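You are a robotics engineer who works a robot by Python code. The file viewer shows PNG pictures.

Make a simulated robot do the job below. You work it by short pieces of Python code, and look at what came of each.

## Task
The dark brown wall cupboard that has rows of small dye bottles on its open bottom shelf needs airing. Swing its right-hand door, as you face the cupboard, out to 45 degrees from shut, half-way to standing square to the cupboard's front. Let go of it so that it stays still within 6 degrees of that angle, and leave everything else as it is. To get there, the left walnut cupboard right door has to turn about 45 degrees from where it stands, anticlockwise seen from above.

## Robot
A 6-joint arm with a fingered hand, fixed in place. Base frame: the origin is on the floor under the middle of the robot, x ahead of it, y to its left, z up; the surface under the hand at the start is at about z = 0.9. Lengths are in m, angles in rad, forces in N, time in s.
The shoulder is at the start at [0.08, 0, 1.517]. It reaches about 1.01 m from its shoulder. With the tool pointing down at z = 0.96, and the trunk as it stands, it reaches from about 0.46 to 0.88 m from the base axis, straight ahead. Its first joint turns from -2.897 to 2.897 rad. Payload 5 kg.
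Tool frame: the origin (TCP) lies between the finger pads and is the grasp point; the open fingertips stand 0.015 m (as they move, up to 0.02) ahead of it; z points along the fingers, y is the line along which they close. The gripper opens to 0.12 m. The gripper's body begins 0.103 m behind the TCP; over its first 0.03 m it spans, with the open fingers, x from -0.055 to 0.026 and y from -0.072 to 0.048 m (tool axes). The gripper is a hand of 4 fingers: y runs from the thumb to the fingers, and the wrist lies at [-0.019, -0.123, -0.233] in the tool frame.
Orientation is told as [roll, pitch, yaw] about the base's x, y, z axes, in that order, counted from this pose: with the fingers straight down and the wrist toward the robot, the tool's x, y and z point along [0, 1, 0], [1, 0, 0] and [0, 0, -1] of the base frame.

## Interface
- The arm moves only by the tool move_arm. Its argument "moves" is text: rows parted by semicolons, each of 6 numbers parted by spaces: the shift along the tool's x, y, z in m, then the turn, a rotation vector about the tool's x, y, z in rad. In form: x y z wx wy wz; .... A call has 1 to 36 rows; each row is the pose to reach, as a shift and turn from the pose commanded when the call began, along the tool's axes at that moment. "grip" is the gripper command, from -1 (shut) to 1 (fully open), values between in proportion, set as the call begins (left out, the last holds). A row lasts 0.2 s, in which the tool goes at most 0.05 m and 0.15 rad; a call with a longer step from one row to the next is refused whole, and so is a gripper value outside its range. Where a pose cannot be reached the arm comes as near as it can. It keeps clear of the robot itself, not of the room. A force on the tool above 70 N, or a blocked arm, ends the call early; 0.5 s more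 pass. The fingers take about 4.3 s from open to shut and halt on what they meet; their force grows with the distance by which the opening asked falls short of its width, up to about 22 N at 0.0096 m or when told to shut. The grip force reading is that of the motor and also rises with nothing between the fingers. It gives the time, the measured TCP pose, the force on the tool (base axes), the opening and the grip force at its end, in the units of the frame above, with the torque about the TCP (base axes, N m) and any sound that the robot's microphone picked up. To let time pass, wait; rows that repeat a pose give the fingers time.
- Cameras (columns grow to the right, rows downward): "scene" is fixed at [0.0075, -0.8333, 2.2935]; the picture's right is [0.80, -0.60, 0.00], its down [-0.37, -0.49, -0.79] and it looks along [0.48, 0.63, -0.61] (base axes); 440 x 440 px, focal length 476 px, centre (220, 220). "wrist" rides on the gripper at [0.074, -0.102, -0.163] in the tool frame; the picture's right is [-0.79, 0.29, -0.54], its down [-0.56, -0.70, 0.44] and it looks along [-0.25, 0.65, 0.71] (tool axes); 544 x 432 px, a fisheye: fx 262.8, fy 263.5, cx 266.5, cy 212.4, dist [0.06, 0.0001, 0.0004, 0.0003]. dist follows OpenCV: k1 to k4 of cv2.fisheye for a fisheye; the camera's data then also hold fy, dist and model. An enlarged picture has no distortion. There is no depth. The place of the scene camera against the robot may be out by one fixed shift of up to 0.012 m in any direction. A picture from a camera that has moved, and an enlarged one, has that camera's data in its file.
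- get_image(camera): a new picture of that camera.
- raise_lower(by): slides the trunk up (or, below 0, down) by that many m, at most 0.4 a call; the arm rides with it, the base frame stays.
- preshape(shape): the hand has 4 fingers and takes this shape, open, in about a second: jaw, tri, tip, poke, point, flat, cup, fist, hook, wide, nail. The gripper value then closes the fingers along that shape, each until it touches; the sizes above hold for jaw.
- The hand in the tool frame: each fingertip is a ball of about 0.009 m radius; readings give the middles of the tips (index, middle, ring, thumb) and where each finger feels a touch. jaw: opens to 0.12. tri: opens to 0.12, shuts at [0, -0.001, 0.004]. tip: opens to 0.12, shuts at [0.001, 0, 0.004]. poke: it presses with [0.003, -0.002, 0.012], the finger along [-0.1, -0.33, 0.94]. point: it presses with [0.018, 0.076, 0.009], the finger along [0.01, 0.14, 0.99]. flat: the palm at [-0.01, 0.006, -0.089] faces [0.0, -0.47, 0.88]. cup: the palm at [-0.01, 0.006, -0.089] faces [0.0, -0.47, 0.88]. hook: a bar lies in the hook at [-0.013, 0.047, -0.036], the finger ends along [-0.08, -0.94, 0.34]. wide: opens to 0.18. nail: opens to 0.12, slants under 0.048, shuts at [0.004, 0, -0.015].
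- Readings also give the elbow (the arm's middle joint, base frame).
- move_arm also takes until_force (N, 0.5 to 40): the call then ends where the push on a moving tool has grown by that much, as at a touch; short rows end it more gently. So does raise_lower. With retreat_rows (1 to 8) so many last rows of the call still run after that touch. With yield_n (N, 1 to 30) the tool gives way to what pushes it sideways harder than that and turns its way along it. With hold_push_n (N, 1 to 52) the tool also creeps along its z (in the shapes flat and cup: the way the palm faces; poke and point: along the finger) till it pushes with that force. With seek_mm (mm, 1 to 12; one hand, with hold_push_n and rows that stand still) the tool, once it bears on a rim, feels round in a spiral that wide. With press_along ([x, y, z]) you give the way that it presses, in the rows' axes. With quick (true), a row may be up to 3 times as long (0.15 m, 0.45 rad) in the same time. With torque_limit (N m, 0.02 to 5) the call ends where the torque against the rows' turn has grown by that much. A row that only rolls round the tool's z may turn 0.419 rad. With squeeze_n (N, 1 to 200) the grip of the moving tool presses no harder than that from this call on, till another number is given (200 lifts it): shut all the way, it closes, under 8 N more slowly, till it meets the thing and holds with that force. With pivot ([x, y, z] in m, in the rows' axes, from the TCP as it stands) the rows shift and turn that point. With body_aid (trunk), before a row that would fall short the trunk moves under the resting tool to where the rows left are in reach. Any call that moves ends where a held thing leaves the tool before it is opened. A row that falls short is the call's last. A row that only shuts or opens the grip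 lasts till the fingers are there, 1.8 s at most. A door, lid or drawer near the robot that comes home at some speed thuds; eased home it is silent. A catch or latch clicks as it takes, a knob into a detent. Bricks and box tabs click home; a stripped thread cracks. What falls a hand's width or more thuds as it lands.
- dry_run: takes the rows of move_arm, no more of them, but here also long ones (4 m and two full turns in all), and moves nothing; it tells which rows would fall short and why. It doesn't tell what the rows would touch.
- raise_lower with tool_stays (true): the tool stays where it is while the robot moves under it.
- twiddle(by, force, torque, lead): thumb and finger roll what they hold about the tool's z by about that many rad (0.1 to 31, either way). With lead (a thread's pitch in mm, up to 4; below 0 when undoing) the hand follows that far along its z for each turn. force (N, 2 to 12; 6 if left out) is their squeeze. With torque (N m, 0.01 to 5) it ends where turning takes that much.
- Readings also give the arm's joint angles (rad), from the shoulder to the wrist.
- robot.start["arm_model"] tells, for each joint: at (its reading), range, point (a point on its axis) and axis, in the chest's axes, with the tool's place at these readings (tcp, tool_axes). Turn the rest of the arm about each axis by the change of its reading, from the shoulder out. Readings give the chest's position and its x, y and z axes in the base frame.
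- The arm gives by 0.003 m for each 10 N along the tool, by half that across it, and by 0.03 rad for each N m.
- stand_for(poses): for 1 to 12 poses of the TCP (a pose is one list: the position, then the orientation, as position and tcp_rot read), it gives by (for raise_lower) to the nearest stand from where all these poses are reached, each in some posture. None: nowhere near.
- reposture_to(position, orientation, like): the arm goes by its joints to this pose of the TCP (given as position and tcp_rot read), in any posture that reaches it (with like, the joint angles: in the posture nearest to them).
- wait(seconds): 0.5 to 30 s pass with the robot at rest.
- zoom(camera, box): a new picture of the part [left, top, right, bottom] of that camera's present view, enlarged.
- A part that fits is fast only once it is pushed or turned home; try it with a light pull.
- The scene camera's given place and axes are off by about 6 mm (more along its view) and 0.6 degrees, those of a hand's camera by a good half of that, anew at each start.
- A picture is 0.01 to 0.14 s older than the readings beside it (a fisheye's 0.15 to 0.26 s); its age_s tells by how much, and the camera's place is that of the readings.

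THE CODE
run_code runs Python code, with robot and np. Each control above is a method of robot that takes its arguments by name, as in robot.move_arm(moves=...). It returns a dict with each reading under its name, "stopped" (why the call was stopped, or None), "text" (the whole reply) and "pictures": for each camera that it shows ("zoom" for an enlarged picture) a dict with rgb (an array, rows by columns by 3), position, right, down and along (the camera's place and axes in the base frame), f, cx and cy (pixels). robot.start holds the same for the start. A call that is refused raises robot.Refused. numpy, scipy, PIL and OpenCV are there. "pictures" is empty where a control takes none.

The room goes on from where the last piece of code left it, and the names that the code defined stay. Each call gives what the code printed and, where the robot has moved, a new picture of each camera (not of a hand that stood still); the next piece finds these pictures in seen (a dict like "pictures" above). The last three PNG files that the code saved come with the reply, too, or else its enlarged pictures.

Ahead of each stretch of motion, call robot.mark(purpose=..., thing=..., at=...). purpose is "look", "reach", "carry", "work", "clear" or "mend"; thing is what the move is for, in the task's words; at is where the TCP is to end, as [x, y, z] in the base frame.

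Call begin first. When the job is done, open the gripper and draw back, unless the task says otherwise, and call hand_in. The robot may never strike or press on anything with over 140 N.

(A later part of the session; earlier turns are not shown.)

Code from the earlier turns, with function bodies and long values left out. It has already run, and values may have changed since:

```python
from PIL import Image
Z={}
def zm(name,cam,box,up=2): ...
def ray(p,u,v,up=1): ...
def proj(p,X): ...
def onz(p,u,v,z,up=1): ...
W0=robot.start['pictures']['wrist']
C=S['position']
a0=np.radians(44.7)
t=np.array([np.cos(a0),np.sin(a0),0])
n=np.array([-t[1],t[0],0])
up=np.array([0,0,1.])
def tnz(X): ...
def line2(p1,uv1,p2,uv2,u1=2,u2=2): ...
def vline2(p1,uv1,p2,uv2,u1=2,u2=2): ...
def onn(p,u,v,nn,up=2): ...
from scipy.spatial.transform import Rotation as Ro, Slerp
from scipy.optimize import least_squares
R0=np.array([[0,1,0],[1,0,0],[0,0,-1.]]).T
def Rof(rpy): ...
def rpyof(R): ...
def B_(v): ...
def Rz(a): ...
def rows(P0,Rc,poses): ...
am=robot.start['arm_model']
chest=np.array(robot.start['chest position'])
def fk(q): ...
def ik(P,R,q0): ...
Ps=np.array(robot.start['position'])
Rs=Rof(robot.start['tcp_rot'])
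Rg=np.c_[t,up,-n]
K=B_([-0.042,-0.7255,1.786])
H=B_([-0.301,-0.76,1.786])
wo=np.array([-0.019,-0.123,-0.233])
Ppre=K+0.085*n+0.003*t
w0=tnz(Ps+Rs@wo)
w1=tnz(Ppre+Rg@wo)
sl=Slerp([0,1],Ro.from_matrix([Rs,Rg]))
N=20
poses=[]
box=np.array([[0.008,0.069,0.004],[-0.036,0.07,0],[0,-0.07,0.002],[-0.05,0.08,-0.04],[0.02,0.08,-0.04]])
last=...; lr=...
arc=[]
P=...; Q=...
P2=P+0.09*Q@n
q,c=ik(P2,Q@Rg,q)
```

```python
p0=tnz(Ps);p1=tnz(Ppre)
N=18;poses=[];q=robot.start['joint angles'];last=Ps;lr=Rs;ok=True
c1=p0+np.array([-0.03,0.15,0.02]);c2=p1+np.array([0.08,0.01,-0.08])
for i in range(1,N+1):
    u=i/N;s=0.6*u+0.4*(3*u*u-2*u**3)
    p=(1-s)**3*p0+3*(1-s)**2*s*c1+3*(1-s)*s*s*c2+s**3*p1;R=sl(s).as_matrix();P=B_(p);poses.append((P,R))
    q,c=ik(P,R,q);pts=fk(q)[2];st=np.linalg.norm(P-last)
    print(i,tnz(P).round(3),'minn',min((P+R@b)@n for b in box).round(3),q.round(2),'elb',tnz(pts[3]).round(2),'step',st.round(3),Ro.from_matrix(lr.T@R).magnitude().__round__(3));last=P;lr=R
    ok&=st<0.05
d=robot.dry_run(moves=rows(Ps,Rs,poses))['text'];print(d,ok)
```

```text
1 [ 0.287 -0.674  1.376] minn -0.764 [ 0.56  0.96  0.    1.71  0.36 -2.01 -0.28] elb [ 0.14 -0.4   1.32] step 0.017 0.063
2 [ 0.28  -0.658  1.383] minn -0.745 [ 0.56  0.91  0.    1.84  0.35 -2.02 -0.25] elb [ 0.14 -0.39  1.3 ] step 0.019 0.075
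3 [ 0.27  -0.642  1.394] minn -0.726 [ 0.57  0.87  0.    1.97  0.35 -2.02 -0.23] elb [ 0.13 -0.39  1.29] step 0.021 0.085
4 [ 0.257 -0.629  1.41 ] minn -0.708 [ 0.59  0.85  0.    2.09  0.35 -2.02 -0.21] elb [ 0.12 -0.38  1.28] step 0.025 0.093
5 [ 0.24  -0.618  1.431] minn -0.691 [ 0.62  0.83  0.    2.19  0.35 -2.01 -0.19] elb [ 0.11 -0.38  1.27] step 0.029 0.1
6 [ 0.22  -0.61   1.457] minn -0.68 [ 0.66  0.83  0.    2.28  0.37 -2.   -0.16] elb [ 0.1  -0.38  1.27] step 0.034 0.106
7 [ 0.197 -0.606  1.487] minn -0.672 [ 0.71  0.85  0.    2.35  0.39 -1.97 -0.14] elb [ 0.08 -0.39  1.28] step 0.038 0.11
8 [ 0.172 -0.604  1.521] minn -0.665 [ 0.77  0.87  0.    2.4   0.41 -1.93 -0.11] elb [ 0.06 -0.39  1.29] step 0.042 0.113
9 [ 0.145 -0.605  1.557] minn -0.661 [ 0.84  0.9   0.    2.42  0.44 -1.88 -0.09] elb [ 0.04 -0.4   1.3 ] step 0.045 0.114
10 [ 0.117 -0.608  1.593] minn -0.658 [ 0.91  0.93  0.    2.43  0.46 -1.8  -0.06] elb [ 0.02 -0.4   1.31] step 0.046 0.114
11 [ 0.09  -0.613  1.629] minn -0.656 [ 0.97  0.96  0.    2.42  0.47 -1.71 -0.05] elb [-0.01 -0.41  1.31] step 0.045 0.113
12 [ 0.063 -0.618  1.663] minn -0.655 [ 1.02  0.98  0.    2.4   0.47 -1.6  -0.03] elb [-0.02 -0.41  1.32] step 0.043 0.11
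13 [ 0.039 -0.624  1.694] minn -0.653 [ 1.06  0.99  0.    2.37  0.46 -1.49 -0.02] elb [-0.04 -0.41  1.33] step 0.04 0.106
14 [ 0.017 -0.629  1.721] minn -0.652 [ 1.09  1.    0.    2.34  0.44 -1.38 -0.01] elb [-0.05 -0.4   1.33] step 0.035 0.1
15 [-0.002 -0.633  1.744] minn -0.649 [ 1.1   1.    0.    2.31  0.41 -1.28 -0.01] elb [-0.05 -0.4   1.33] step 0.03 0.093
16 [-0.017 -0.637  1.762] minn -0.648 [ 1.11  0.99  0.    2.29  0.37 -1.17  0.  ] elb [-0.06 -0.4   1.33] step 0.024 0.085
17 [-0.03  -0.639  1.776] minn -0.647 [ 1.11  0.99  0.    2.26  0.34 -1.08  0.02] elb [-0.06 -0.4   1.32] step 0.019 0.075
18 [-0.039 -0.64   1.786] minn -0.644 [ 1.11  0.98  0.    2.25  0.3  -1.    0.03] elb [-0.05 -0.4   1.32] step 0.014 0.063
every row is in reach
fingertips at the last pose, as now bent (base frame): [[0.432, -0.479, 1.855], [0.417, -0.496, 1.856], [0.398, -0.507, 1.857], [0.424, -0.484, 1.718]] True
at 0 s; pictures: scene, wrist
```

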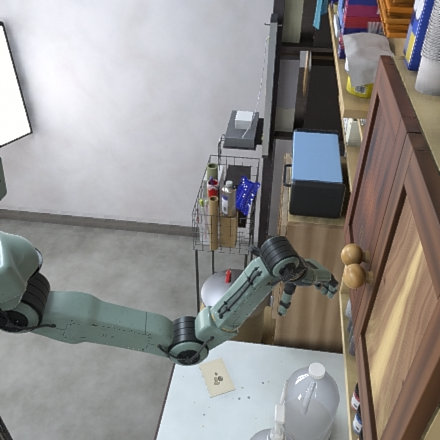

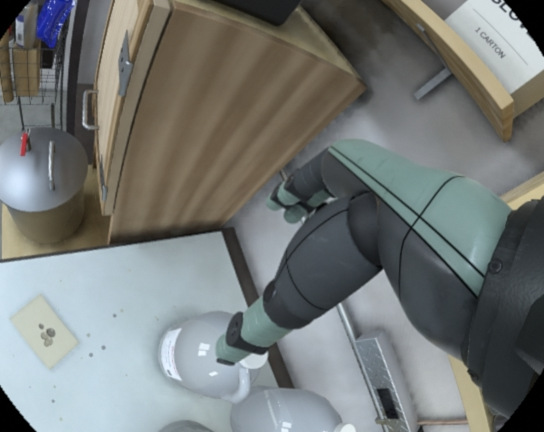

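```python
poses=[];q=robot.start['joint angles'];c1=p0+np.array([-0.03,0.135,0.02]);qs=[]
for i in range(1,N+1):
    u=i/N;s=0.6*u+0.4*(3*u*u-2*u**3)
    p=(1-s)**3*p0+3*(1-s)**2*s*c1+3*(1-s)*s*s*c2+s**3*p1;R=sl(min(1,s+0.15*s*(1-s))).as_matrix();P=B_(p);poses.append((P,R))
    q,c=ik(P,R,q);qs.append(q[5])
print(np.round(qs,2))
Pc,Rc=Ps,Rs
def go(poses,**k):
    global Pc,Rc
    r=robot.move_arm(moves=rows(Pc,Rc,poses),**k);print(r['text'])
    if r['stopped'] or 'yield_n' in k: Pc,Rc=np.array(r['position']),Rof(r['tcp_rot'])
    else: Pc,Rc=poses[-1]
    print('tnz',tnz(np.array(r['position'])).round(4),'cmd',tnz(poses[-1][0]).round(4))
    return r
robot.mark(purpose='reach',thing="knob of the cupboard's right-hand door",at=[float(x) for x in Ppre])
r1=go(poses,grip=0.2)
W1=robot.get_image(camera='wrist')['pictures']['wrist']
Image.fromarray(W1['rgb']).resize((1088,864),Image.LANCZOS).save('w.png')
```

```text
[-2.   -2.   -1.99 -1.98 -1.96 -1.93 -1.9  -1.85 -1.79 -1.72 -1.63 -1.53
 -1.43 -1.33 -1.24 -1.15 -1.07 -1.  ]
t: 4.1
position: [0.4232, -0.4841, 1.7866]
tcp_rot: [-1.558, -1.564, 0.766]
ft_force: [-0.5, -0.5, 0.0]
moment: [0.0, 0.02, -0.02]
finger_gap: 0.07
gripper_force: 0.0
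shape: jaw
fingertips: [[0.0081, 0.0437, 0.0051], [-0.0143, 0.0448, 0.0048], [-0.0357, 0.0458, -0.0005], [0.0002, -0.0464, 0.0035]]
joint angles: [1.11, 0.979, 0.0, 2.246, 0.305, -1.004, 0.024]
elbow: [0.2404, -0.3199, 1.322]
joints allow a turn about the tool's z of: [1.92, -2.094]
trunk travel left (down, up): [-0.796, 0.044]
chest position: [0.0007, -0.0, 1.5171]
chest axes: [[1.0, 0.0, -0.0001], [0.0, 1.0, 0.0002], [0.0001, -0.0002, 1.0]]
tnz [-0.0397 -0.6418  1.7866] cmd [-0.039  -0.6405  1.786 ]
at 4 s; pictures: scene, wrist, w.png
```

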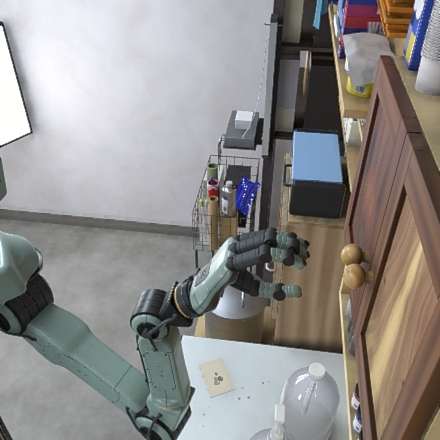

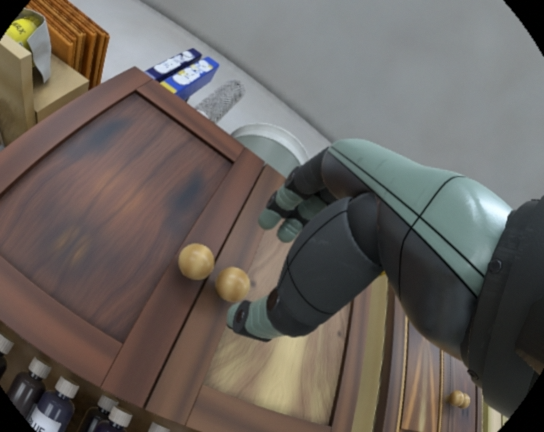

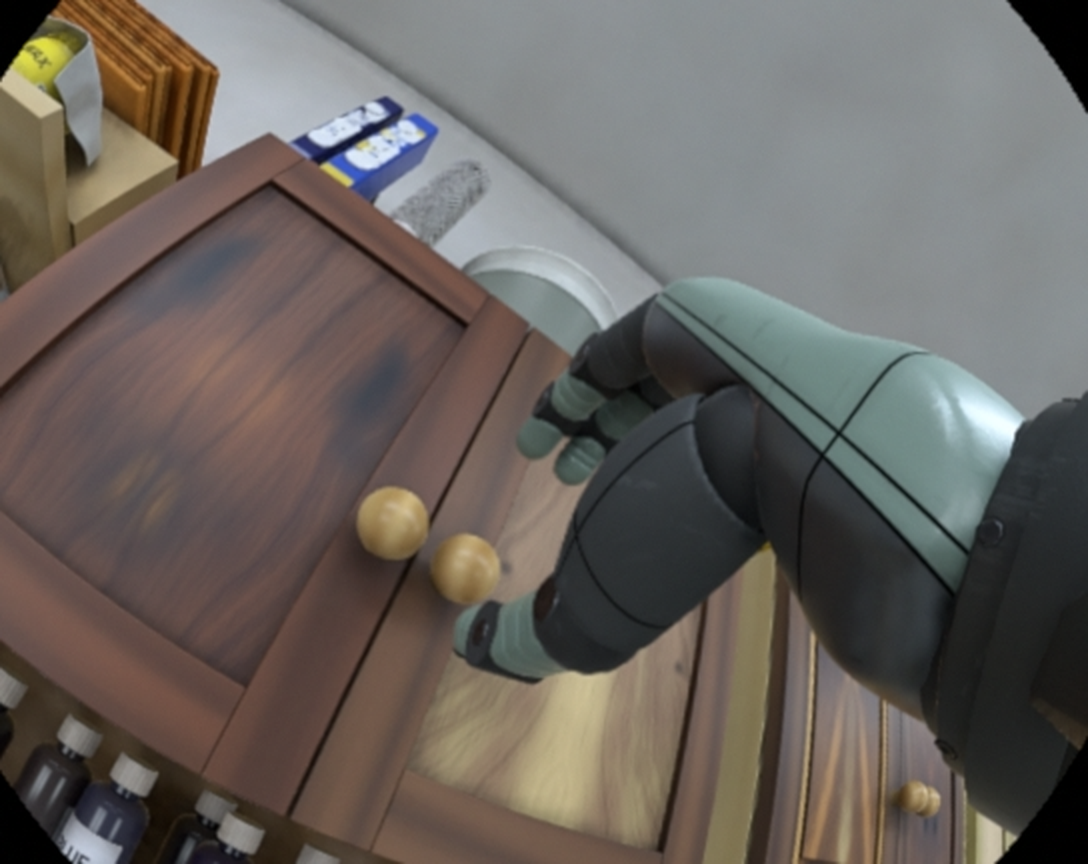

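```python
def tri(obs):
    A=np.zeros((3,3));b=np.zeros(3)
    for p,u,v,k in obs:
        d=ray(p,u,v,k);M=np.eye(3)-np.outer(d,d);A+=M;b+=M@p['position']
    X=np.linalg.solve(A,b)
    cl=[tnz(p['position']+ray(p,u,v,k)*((X-p['position'])@ray(p,u,v,k))).round(4) for p,u,v,k in obs]
    return tnz(X).round(4),cl
print('knobR',tri([(Z['s4'],359,606,2),(W1,465,569,2)]))
print('knobL',tri([(Z['s4'],326,302,2),(W1,392.5,523,2)]))
print('TL',tri([(Z['s2'],352,136,2),(W1,270,133,2)]))
print('Tmid',tri([(Z['s3'],590,113,2),(W1,532,326,2)]))
print('Bmid',tri([(Z['s6'],367,548,2),(W1,288,817,2)]))
zm('w3','wrist',[160,200,310,350]);zm('w4','wrist',[300,250,500,432]);zm('s7','scene',[265,210,385,330]);
```

```text
knobR (array([-0.0488, -0.7232,  1.7957]), [array([-0.0507, -0.7235,  1.7937]), array([-0.0469, -0.723 ,  1.7976])])
knobL (array([-0.0034, -0.7229,  1.7961]), [array([-0.005 , -0.7235,  1.7943]), array([-1.7000e-03, -7.2230e-01,  1.7979e+00])])
TL (array([ 0.2463, -0.7487,  2.0233]), [array([ 0.246 , -0.7494,  2.0229]), array([ 0.2465, -0.748 ,  2.0236])])
Tmid (array([-0.0263, -0.7494,  2.0205]), [array([-0.0268, -0.7501,  2.0198]), array([-0.0257, -0.7487,  2.0212])])
Bmid (array([-0.0262, -0.7488,  1.6494]), [array([-0.028 , -0.7482,  1.6478]), array([-0.0245, -0.7493,  1.651 ])])
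w3 (544, 544, 3) {'position': array([ 0.3612, -0.3159,  1.6847]), 'right': array([-0.9414, -0.1672,  0.2927]), 'down': array([-0.0904, -0.7114, -0.697 ]), 'along': array([ 0.3248, -0.6825,  0.6547]), 'f': 845.0, 'cx': 390.4, 'cy': 41.5, 'age_s': 0.196}
w4 (544, 544, 3) {'position': array([ 0.3612, -0.3159,  1.6847]), 'right': array([-0.9414, -0.1672,  0.2927]), 'down': array([-0.0904, -0.7114, -0.697 ]), 'along': array([ 0.3248, -0.6825,  0.6547]), 'f': 269.9, 'cx': -34.9, 'cy': -34.9, 'age_s': 0.196}
s7 (440, 440, 3) {'position': array([ 0.0075, -0.8333,  2.2935]), 'right': array([ 0.7971, -0.6038,  0.    ]), 'down': array([-0.3704, -0.489 , -0.7897]), 'along': array([ 0.4768,  0.6295, -0.6134]), 'f': 1744.0, 'cx': -165.0, 'cy': 36.7, 'age_s': 0.098}
at 4 s; pictures: w3.png, w4.png, s7.png
```

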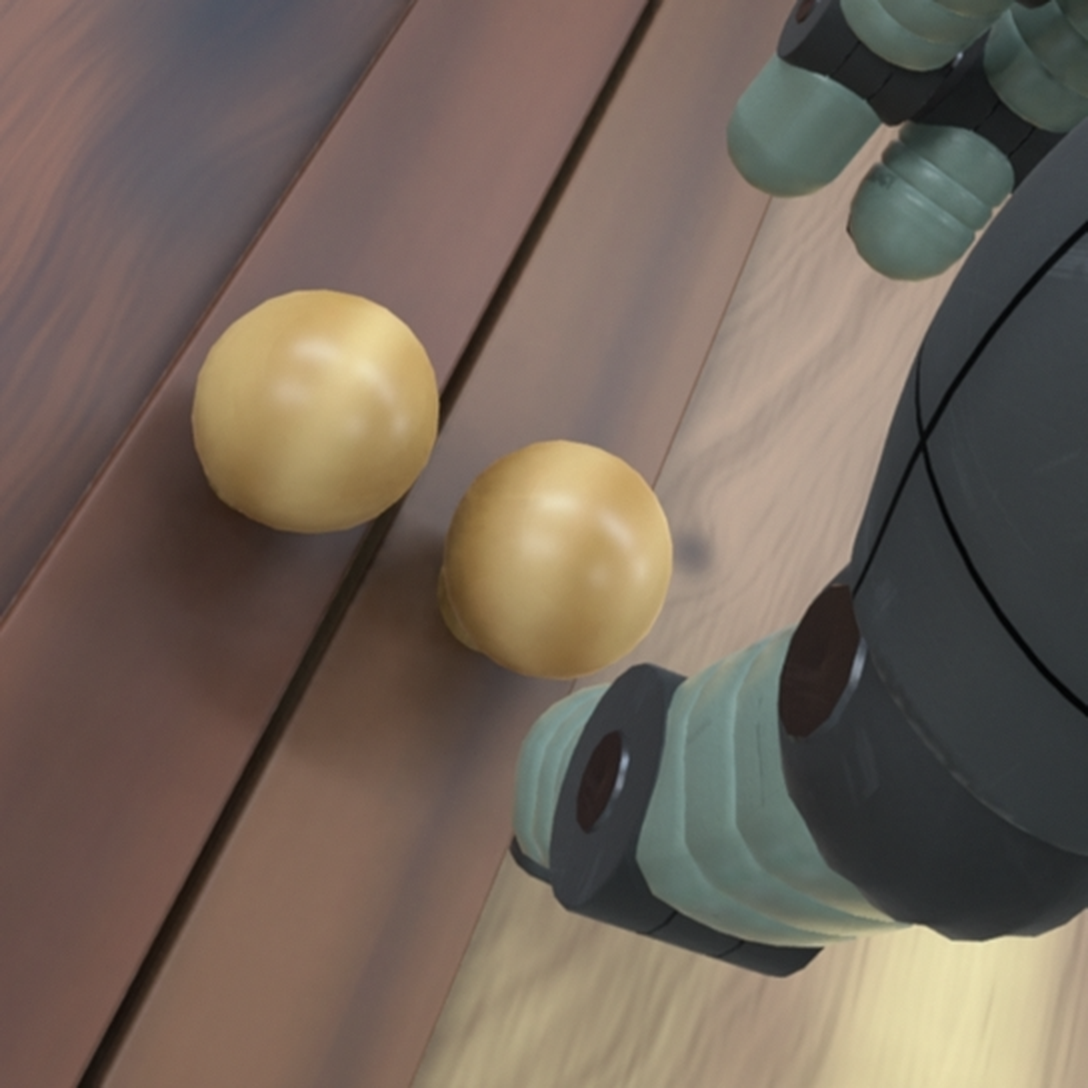

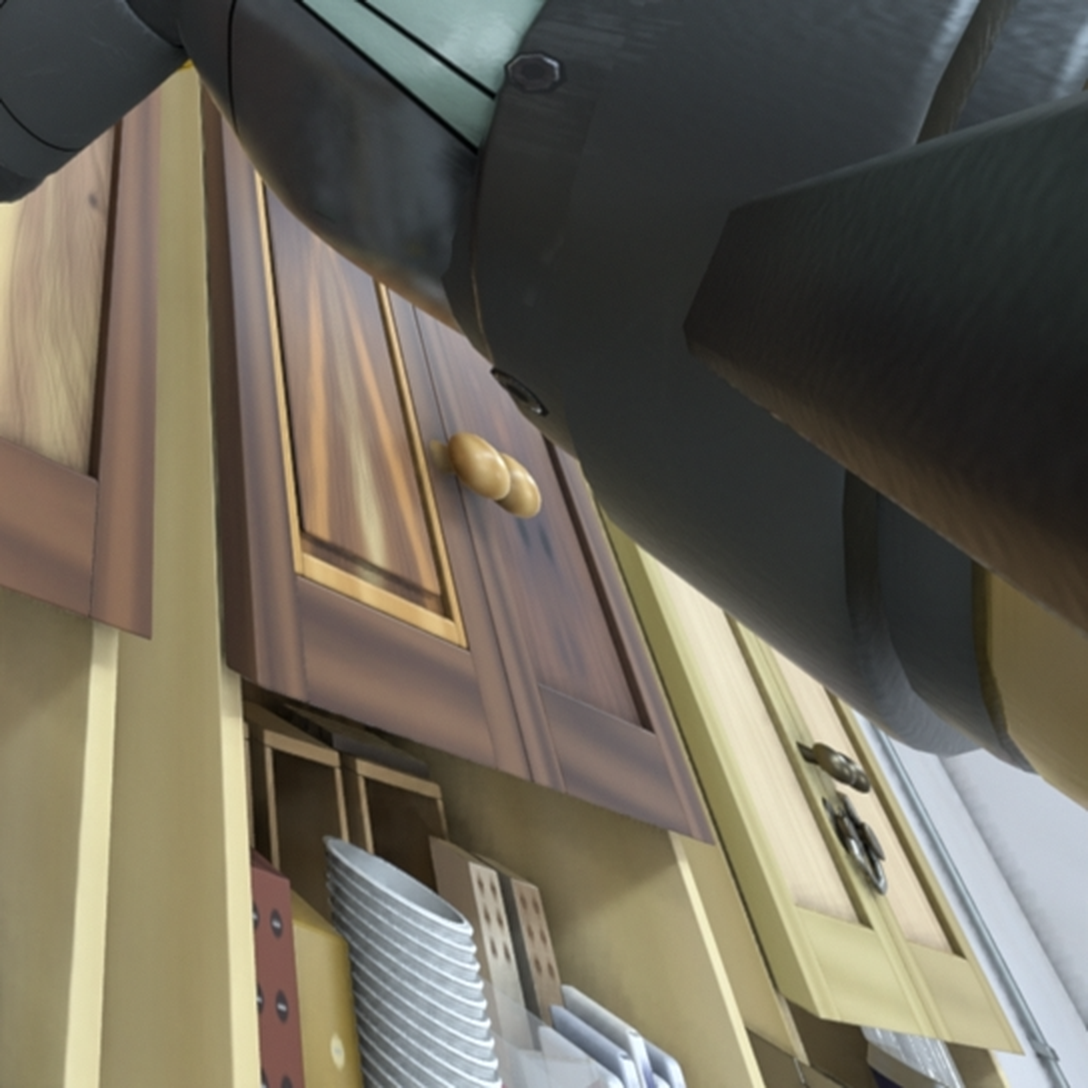

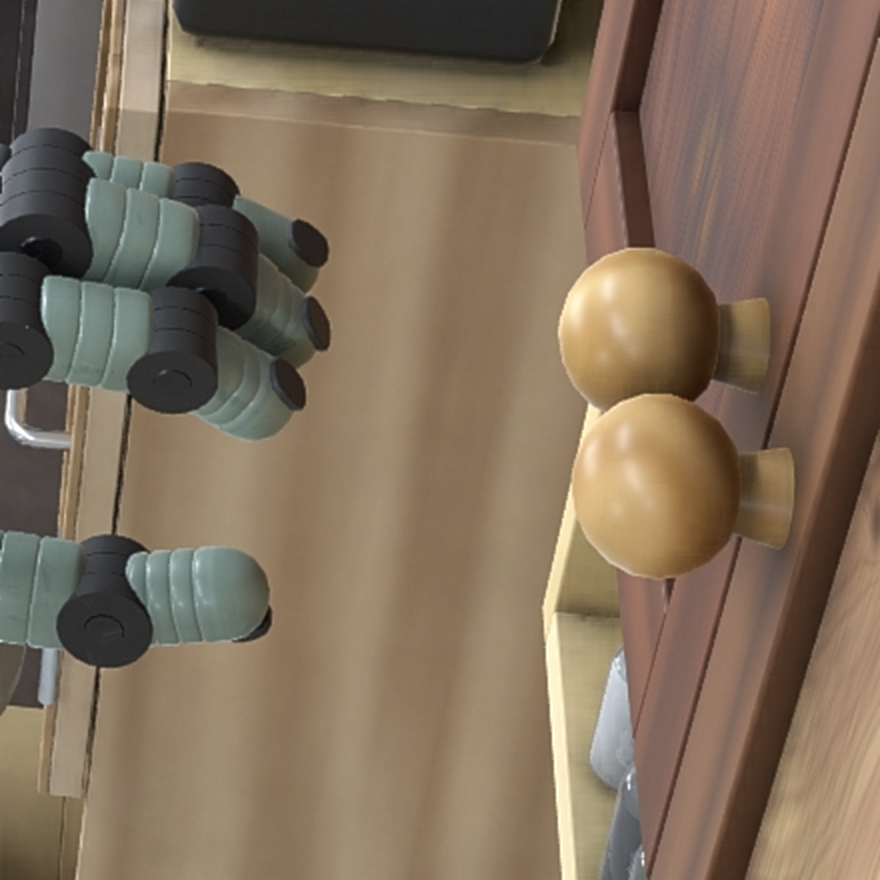

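```python
Pm=np.array(r1['position']);Rm=Rof(r1['tcp_rot'])
tips=[Pm+Rm@np.array(f) for f in r1['fingertips']]
for f in tips: print(tnz(f).round(4),(proj(Z['s7'],f)*2).round(),(proj(Z['w3'],f)*2).round())
print('BR',onn(Z['w4'],151,639,-0.749),'Bmid',onn(W1,288,817,-0.749))
print('knobR',tri([(Z['s7'],656,486,2),(Z['w3'],557,559,2)]))
```

```text
[-0.0313 -0.6469  1.8302] [294. 253.] [803. 157.]
[-0.0537 -0.6466  1.8315] [293. 321.] [931. 238.]
[-0.0751 -0.6412  1.8326] [266. 388.] [1071.  299.]
[-0.0398 -0.6453  1.7402] [241. 592.] [627. 832.]
BR [-0.29655742 -0.749       1.64918237] Bmid [-0.02439534 -0.749       1.65107034]
knobR (array([-0.0488, -0.7232,  1.7956]), [array([-0.0506, -0.7235,  1.7938]), array([-0.0471, -0.723 ,  1.7974])])
at 4 s; pictures: none, as the robot has not moved
```

```python
print('knobR',tri([(Z['s7'],656+12,486-4,2),(Z['w3'],557+20,559+14,2)]))
print('knobL',tri([(Z['s7'],639+12,335-4,2),(Z['w3'],315+20,411+14,2)]))
Kc=tri([(Z['s7'],656+12,486-4,2),(Z['w3'],557+20,559+14,2)])[0]
d=ray(Z['s7'],783+12,498-4,2);X=C+d*(Kc[2]-C[2])/d[2];print('base',tnz(X))
```

```text
knobR (array([-0.0522, -0.725 ,  1.7976]), [array([-0.0527, -0.7251,  1.7972]), array([-0.0518, -0.725 ,  1.798 ])])
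knobL (array([-0.0065, -0.7251,  1.7978]), [array([-0.007 , -0.7252,  1.7973]), array([-0.006 , -0.7249,  1.7983])])
base [-0.05299403 -0.74992473  1.7976    ]
at 4 s; pictures: none, as the robot has not moved
```

```python
K=B_([-0.052,-0.725,1.7976])
Pg=B_([-0.0500,-0.7255,1.7980])
robot.mark(purpose='reach',thing="knob of the cupboard's right-hand door",at=[float(x) for x in Pg])
a=tnz(Pc);b=tnz(Pg)
poses=[(B_(a+(b-a)*np.array([l,s,l])),Rg) for s,l in((0.2,0.4),(0.48,0.8),(0.74,1),(0.92,1),(1,1))]
r2=go(poses,grip=-0.05)
zm('s8','scene',[300,215,400,315]);zm('w5','wrist',[180,160,360,340]);
```

```text
t: 5.6
position: [0.4763, -0.5491, 1.7992]
tcp_rot: [-1.888, -1.566, 1.096]
ft_force: [-0.1, -0.3, -0.5]
moment: [-0.01, -0.01, -0.01]
finger_gap: 0.0567
gripper_force: 0.0
shape: jaw
fingertips: [[0.0079, 0.037, 0.0051], [-0.0144, 0.0375, 0.0049], [-0.0352, 0.0395, -0.0001], [-0.0005, -0.0388, 0.0035]]
joint angles: [1.072, 1.04, 0.0, 1.969, 0.319, -0.798, -0.058]
elbow: [0.255, -0.3239, 1.3446]
joints allow a turn about the tool's z of: [2.269, -2.443]
trunk travel left (down, up): [-0.796, 0.044]
chest position: [0.0005, -0.0, 1.5171]
chest axes: [[1.0, 0.0, 0.0], [0.0, 1.0, 0.0002], [0.0, -0.0002, 1.0]]
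tnz [-0.0477 -0.7253  1.7992] cmd [-0.05   -0.7255  1.798 ]
s8 (440, 440, 3) {'position': array([ 0.0075, -0.8333,  2.2935]), 'right': array([ 0.7971, -0.6038,  0.    ]), 'down': array([-0.3704, -0.489 , -0.7897]), 'along': array([ 0.4768,  0.6295, -0.6134]), 'f': 2092.8, 'cx': -352.0, 'cy': 22.0, 'age_s': 0.125}
w5 (544, 544, 3) {'position': array([ 0.4119, -0.3831,  1.6975]), 'right': array([-0.9415, -0.1678,  0.2921]), 'down': array([-0.0892, -0.7119, -0.6965]), 'along': array([ 0.3249, -0.6819,  0.6554]), 'f': 716.8, 'cx': 260.4, 'cy': 153.7, 'age_s': 0.189}
at 6 s; pictures: scene, wrist, s8.png, w5.png
```

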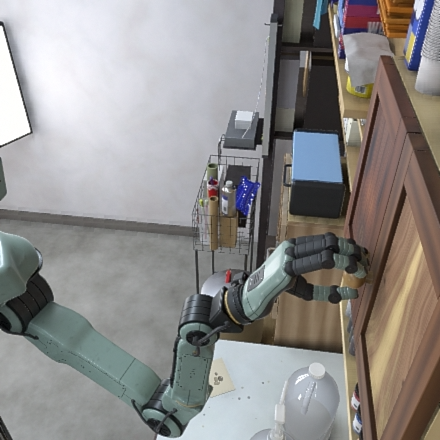

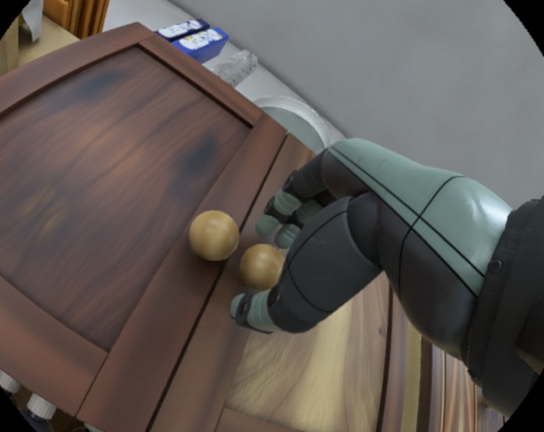

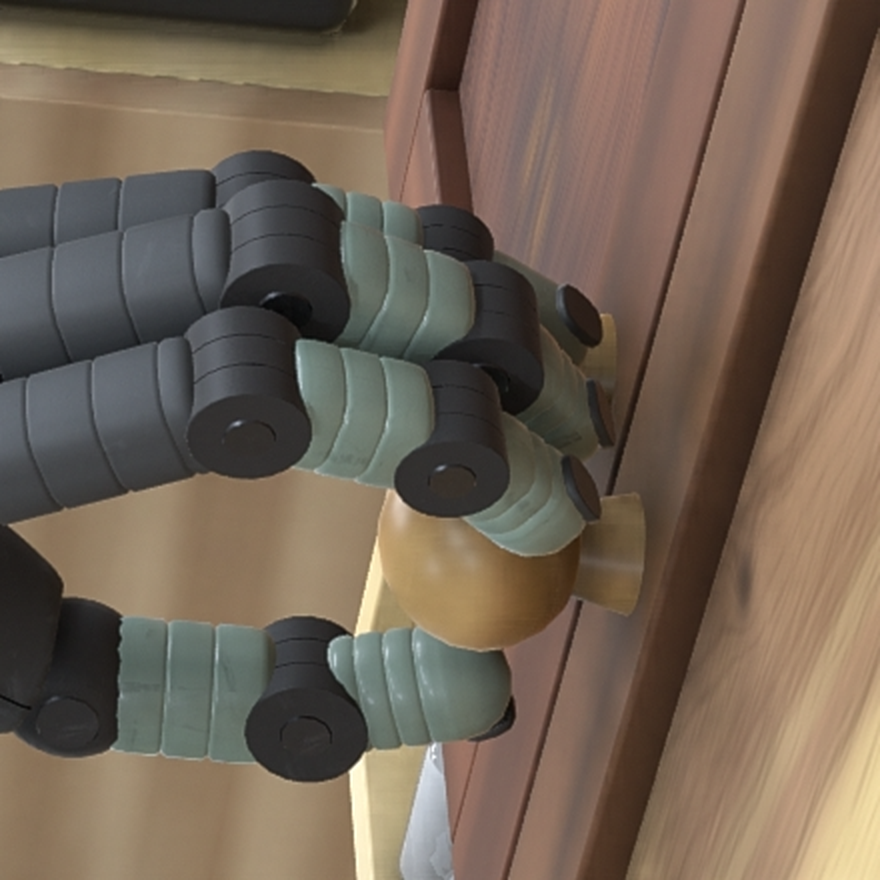

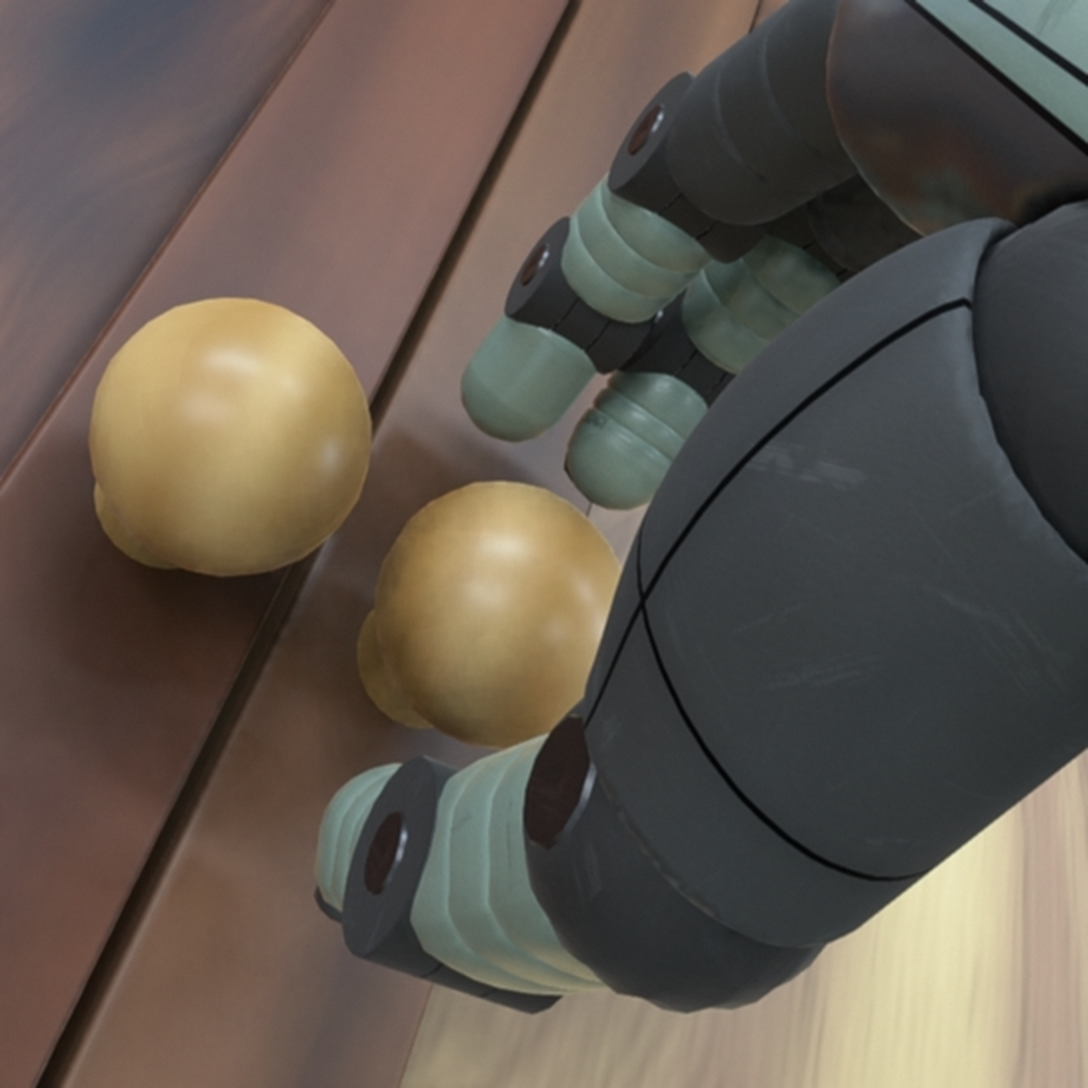

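```python
print(tri([(Z['s7'],656+12,486-4,2),(Z['w5'],503+17,613+12,2)]))
r3=go([(Pc,Rc)],grip=-1,squeeze_n=16)
zm('s8','scene',[300,215,400,315]);zm('w5','wrist',[180,160,360,340]);
```

```text
(array([-0.0521, -0.725 ,  1.7976]), [array([-0.0526, -0.7251,  1.7971]), array([-0.0516, -0.725 ,  1.798 ])])
t: 8.2
position: [0.4749, -0.5506, 1.7988]
tcp_rot: [-1.164, -1.564, 0.374]
ft_force: [-0.1, 0.7, -0.8]
mean force: [0.37, 0.11, 0.05]
moment: [0.04, 0.09, -0.02]
finger_gap: 0.0265
gripper_force: 16.0
shape: jaw
fingertips: [[0.0085, 0.0205, 0.005], [-0.0149, 0.0212, 0.0044], [-0.0345, 0.0154, 0.0005], [-0.0004, -0.0272, 0.0038]]
touch: [[0.0055, 0.0164, 0.0025], [-0.012, 0.0147, 0.0019], -, [-0.0018, -0.0209, 0.002]]
joint angles: [1.073, 1.042, 0.0, 1.97, 0.319, -0.803, -0.058]
elbow: [0.255, -0.3239, 1.3446]
joints allow a turn about the tool's z of: [2.269, -2.443]
trunk travel left (down, up): [-0.796, 0.044]
chest position: [0.0013, -0.0006, 1.5176]
chest axes: [[1.0, 0.0, -0.0005], [0.0, 1.0, 0.0005], [0.0005, -0.0005, 1.0]]
tnz [-0.0497 -0.7254  1.7988] cmd [-0.05   -0.7255  1.798 ]
s8 (440, 440, 3) {'position': array([ 0.0075, -0.8333,  2.2935]), 'right': array([ 0.7971, -0.6038,  0.    ]), 'down': array([-0.3704, -0.489 , -0.7897]), 'along': array([ 0.4768,  0.6295, -0.6134]), 'f': 2092.8, 'cx': -352.0, 'cy': 22.0, 'age_s': 0.096}
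w5 (544, 544, 3) {'position': array([ 0.4125, -0.3832,  1.6972]), 'right': array([-0.9409, -0.1698,  0.2929]), 'down': array([-0.0891, -0.7105, -0.6981]), 'along': array([ 0.3265, -0.6829,  0.6534]), 'f': 716.8, 'cx': 260.4, 'cy': 153.7, 'age_s': 0.193}
at 8 s; pictures: scene, wrist, s8.png, w5.png
```

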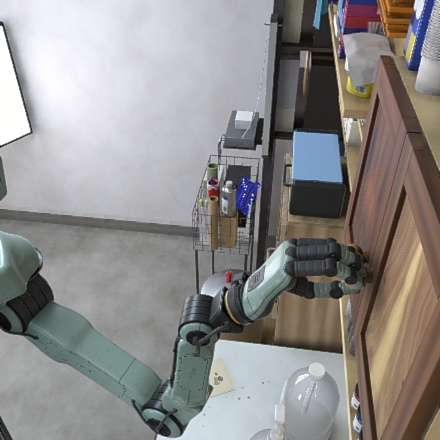

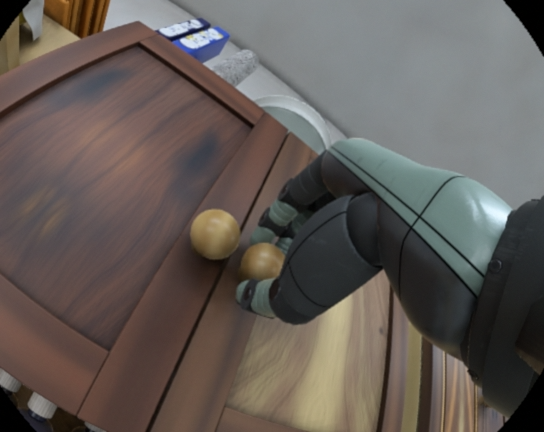

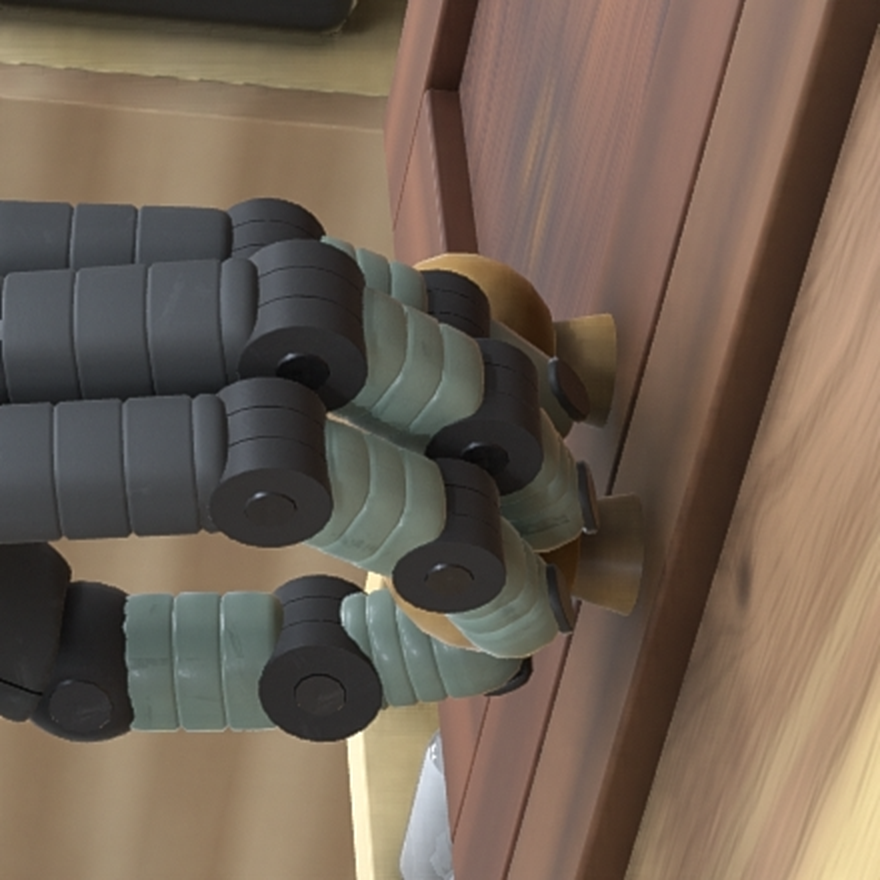

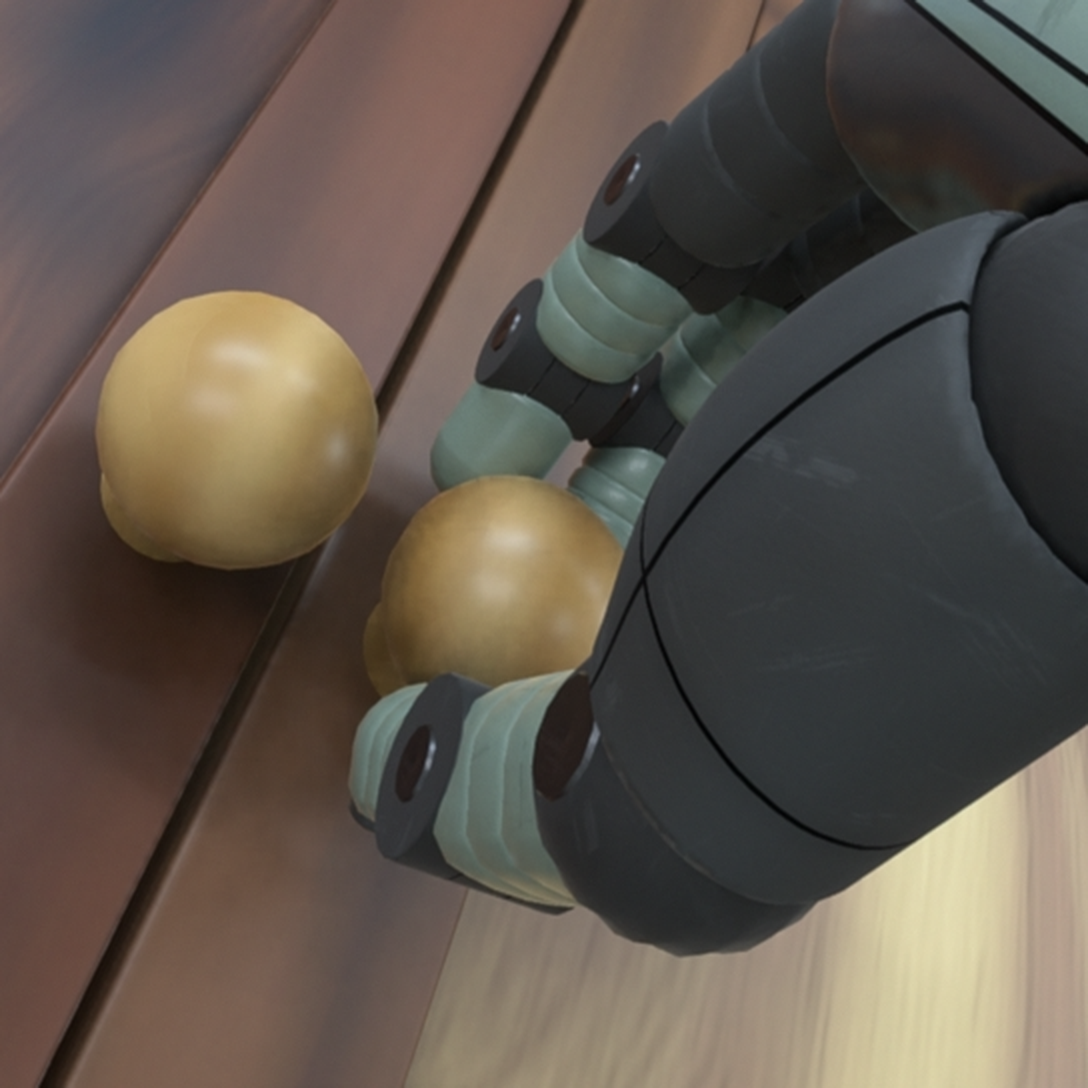

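```python
H=B_([-0.301,-0.757,1.798])
def arcpose(a,H,Pa,Ra):
    Q=Rz(np.radians(a));return (H+Q@(Pa-H),Q@Ra)
robot.mark(purpose='work',thing="the cupboard's right-hand door",at=[float(x) for x in arcpose(45,H,Pg,Rg)[0]])
r4=go([arcpose(a,H,Pg,Rg) for a in np.arange(2,21,2)],until_force=22)
zm('s9','scene',[320,320,440,440]);zm('s10','scene',[240,100,440,300]);
```

```text
t: 12.3
position: [0.3975, -0.5074, 1.7991]
tcp_rot: [-0.903, -1.564, 0.466]
ft_force: [1.4, 2.7, -1.0]
moment: [0.01, 0.01, 0.07]
finger_gap: 0.0244
gripper_force: 16.0
shape: jaw
fingertips: [[0.007, 0.0162, 0.0041], [-0.0139, 0.0172, 0.0041], [-0.0347, 0.0138, -0.0011], [0.0018, -0.0221, 0.0026]]
touch: [[0.0077, 0.0125, 0.0047], [-0.0107, 0.0113, 0.0005], -, [0.0013, -0.0196, 0.002]]
joint angles: [1.349, 1.033, 0.0, 2.021, 0.97, -0.878, -0.096]
elbow: [0.1626, -0.3621, 1.3382]
joints allow a turn about the tool's z of: [1.745, -2.269]
trunk travel left (down, up): [-0.796, 0.044]
chest position: [0.0008, 0.0007, 1.5178]
chest axes: [[1.0, 0.0, -0.0007], [0.0, 1.0, -0.0001], [0.0007, 0.0001, 1.0]]
tnz [-0.0744 -0.6403  1.7991] cmd [-0.0759 -0.6416  1.798 ]
s9 (440, 440, 3) {'position': array([ 0.0075, -0.8333,  2.2935]), 'right': array([ 0.7971, -0.6038,  0.    ]), 'down': array([-0.3704, -0.489 , -0.7897]), 'along': array([ 0.4768,  0.6295, -0.6134]), 'f': 1744.0, 'cx': -366.7, 'cy': -366.7, 'age_s': 0.098}
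s10 (440, 440, 3) {'position': array([ 0.0075, -0.8333,  2.2935]), 'right': array([ 0.7971, -0.6038,  0.    ]), 'down': array([-0.3704, -0.489 , -0.7897]), 'along': array([ 0.4768,  0.6295, -0.6134]), 'f': 1046.4, 'cx': -44.0, 'cy': 264.0, 'age_s': 0.098}
at 12 s; pictures: scene, wrist, s9.png, s10.png
```

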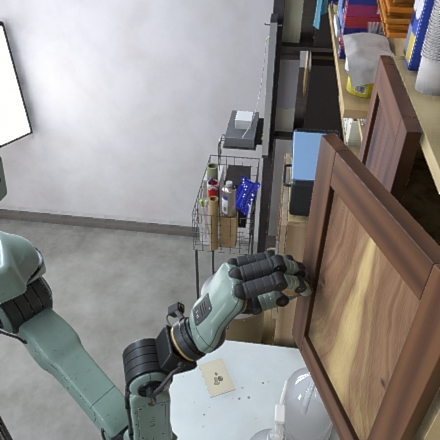

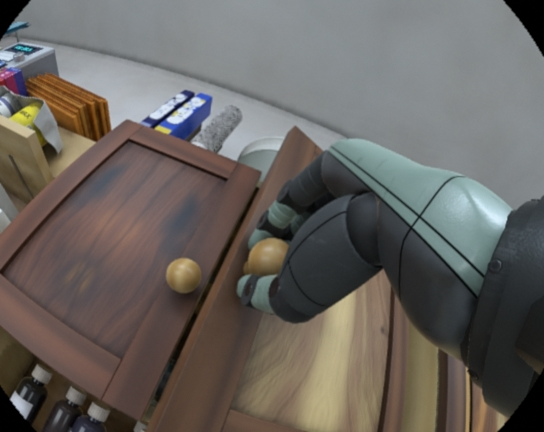

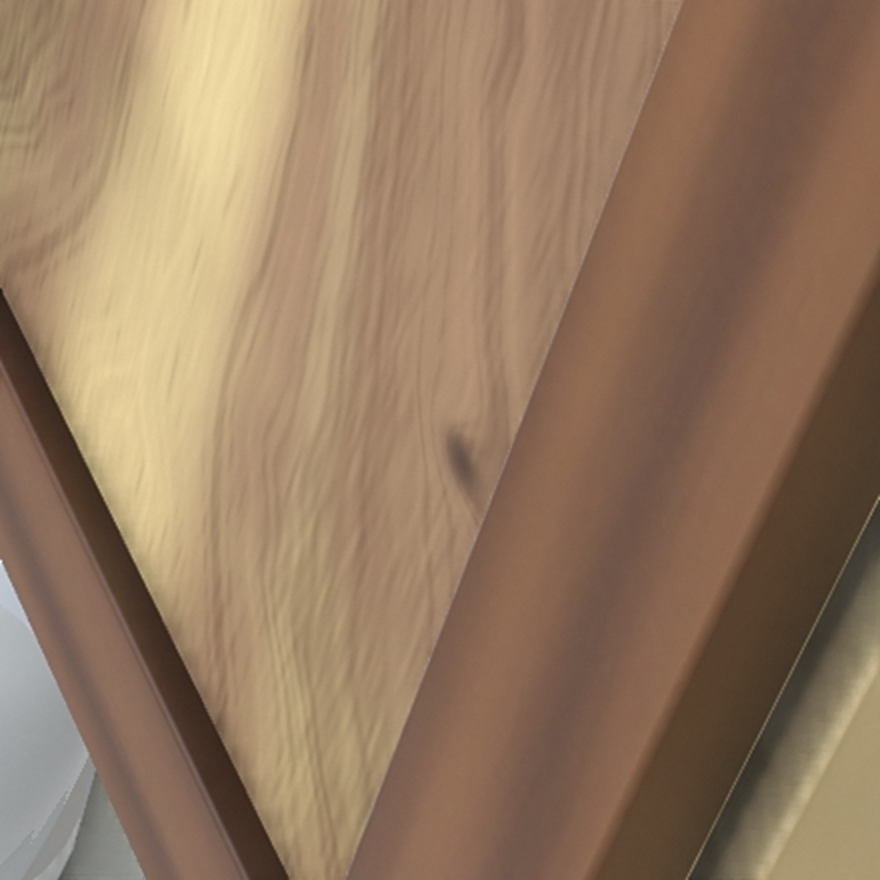

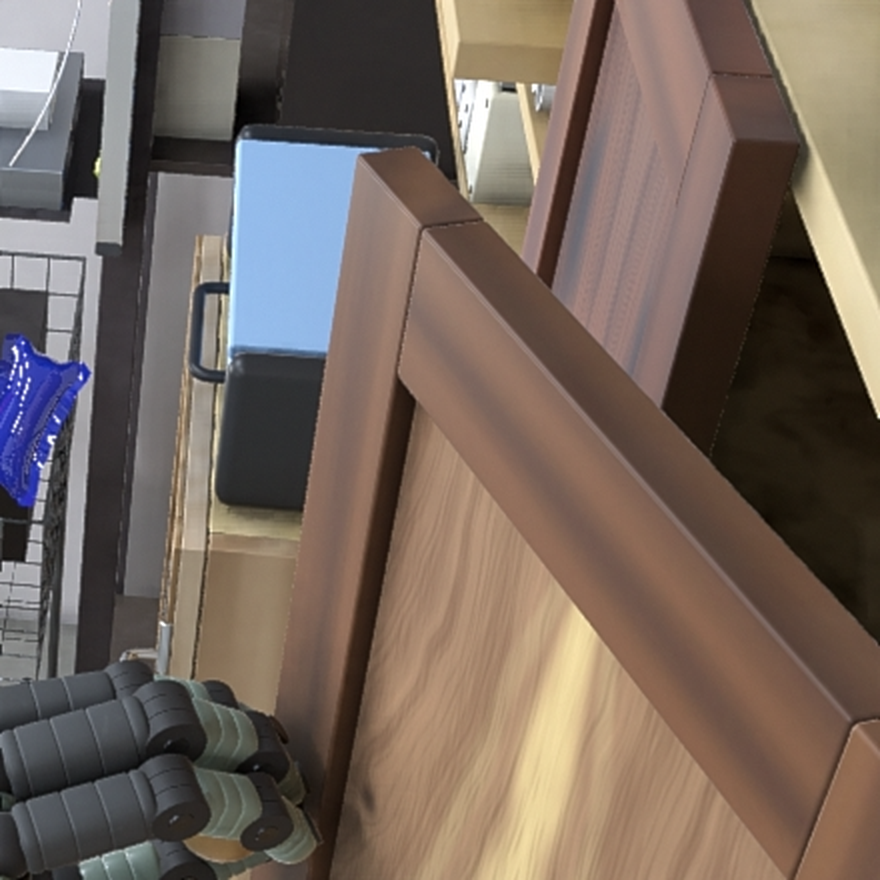

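```python
zt=2.021
a=onz(Z['s10'],360,156,zt,2);b=onz(Z['s10'],853,720,zt,2);d=a-b;print(tnz(a),tnz(b),np.degrees(np.arctan2(d[1],d[0]))-44.8)
print(tnz(onz(Z['s3'],595,118,zt,2)))
zm('w6','wrist',[180,160,360,340]);zm('s11','scene',[245,235,335,325]);
```

```text
[-0.05081693 -0.64617889  2.021     ] [-0.26701626 -0.73306674  2.021     ] 21.79458695471665
[-0.03062062 -0.74991541  2.021     ]
w6 (544, 544, 3) {'position': array([ 0.2791, -0.3709,  1.6977]), 'right': array([-0.8244, -0.4828,  0.2954]), 'down': array([ 0.1584, -0.6979, -0.6985]), 'along': array([ 0.5433, -0.529 ,  0.6519]), 'f': 716.8, 'cx': 260.4, 'cy': 153.7, 'age_s': 0.195}
s11 (440, 440, 3) {'position': array([ 0.0075, -0.8333,  2.2935]), 'right': array([ 0.7971, -0.6038,  0.    ]), 'down': array([-0.3704, -0.489 , -0.7897]), 'along': array([ 0.4768,  0.6295, -0.6134]), 'f': 2325.3, 'cx': -122.2, 'cy': -73.3, 'age_s': 0.098}
at 12 s; pictures: w6.png, s11.png
```

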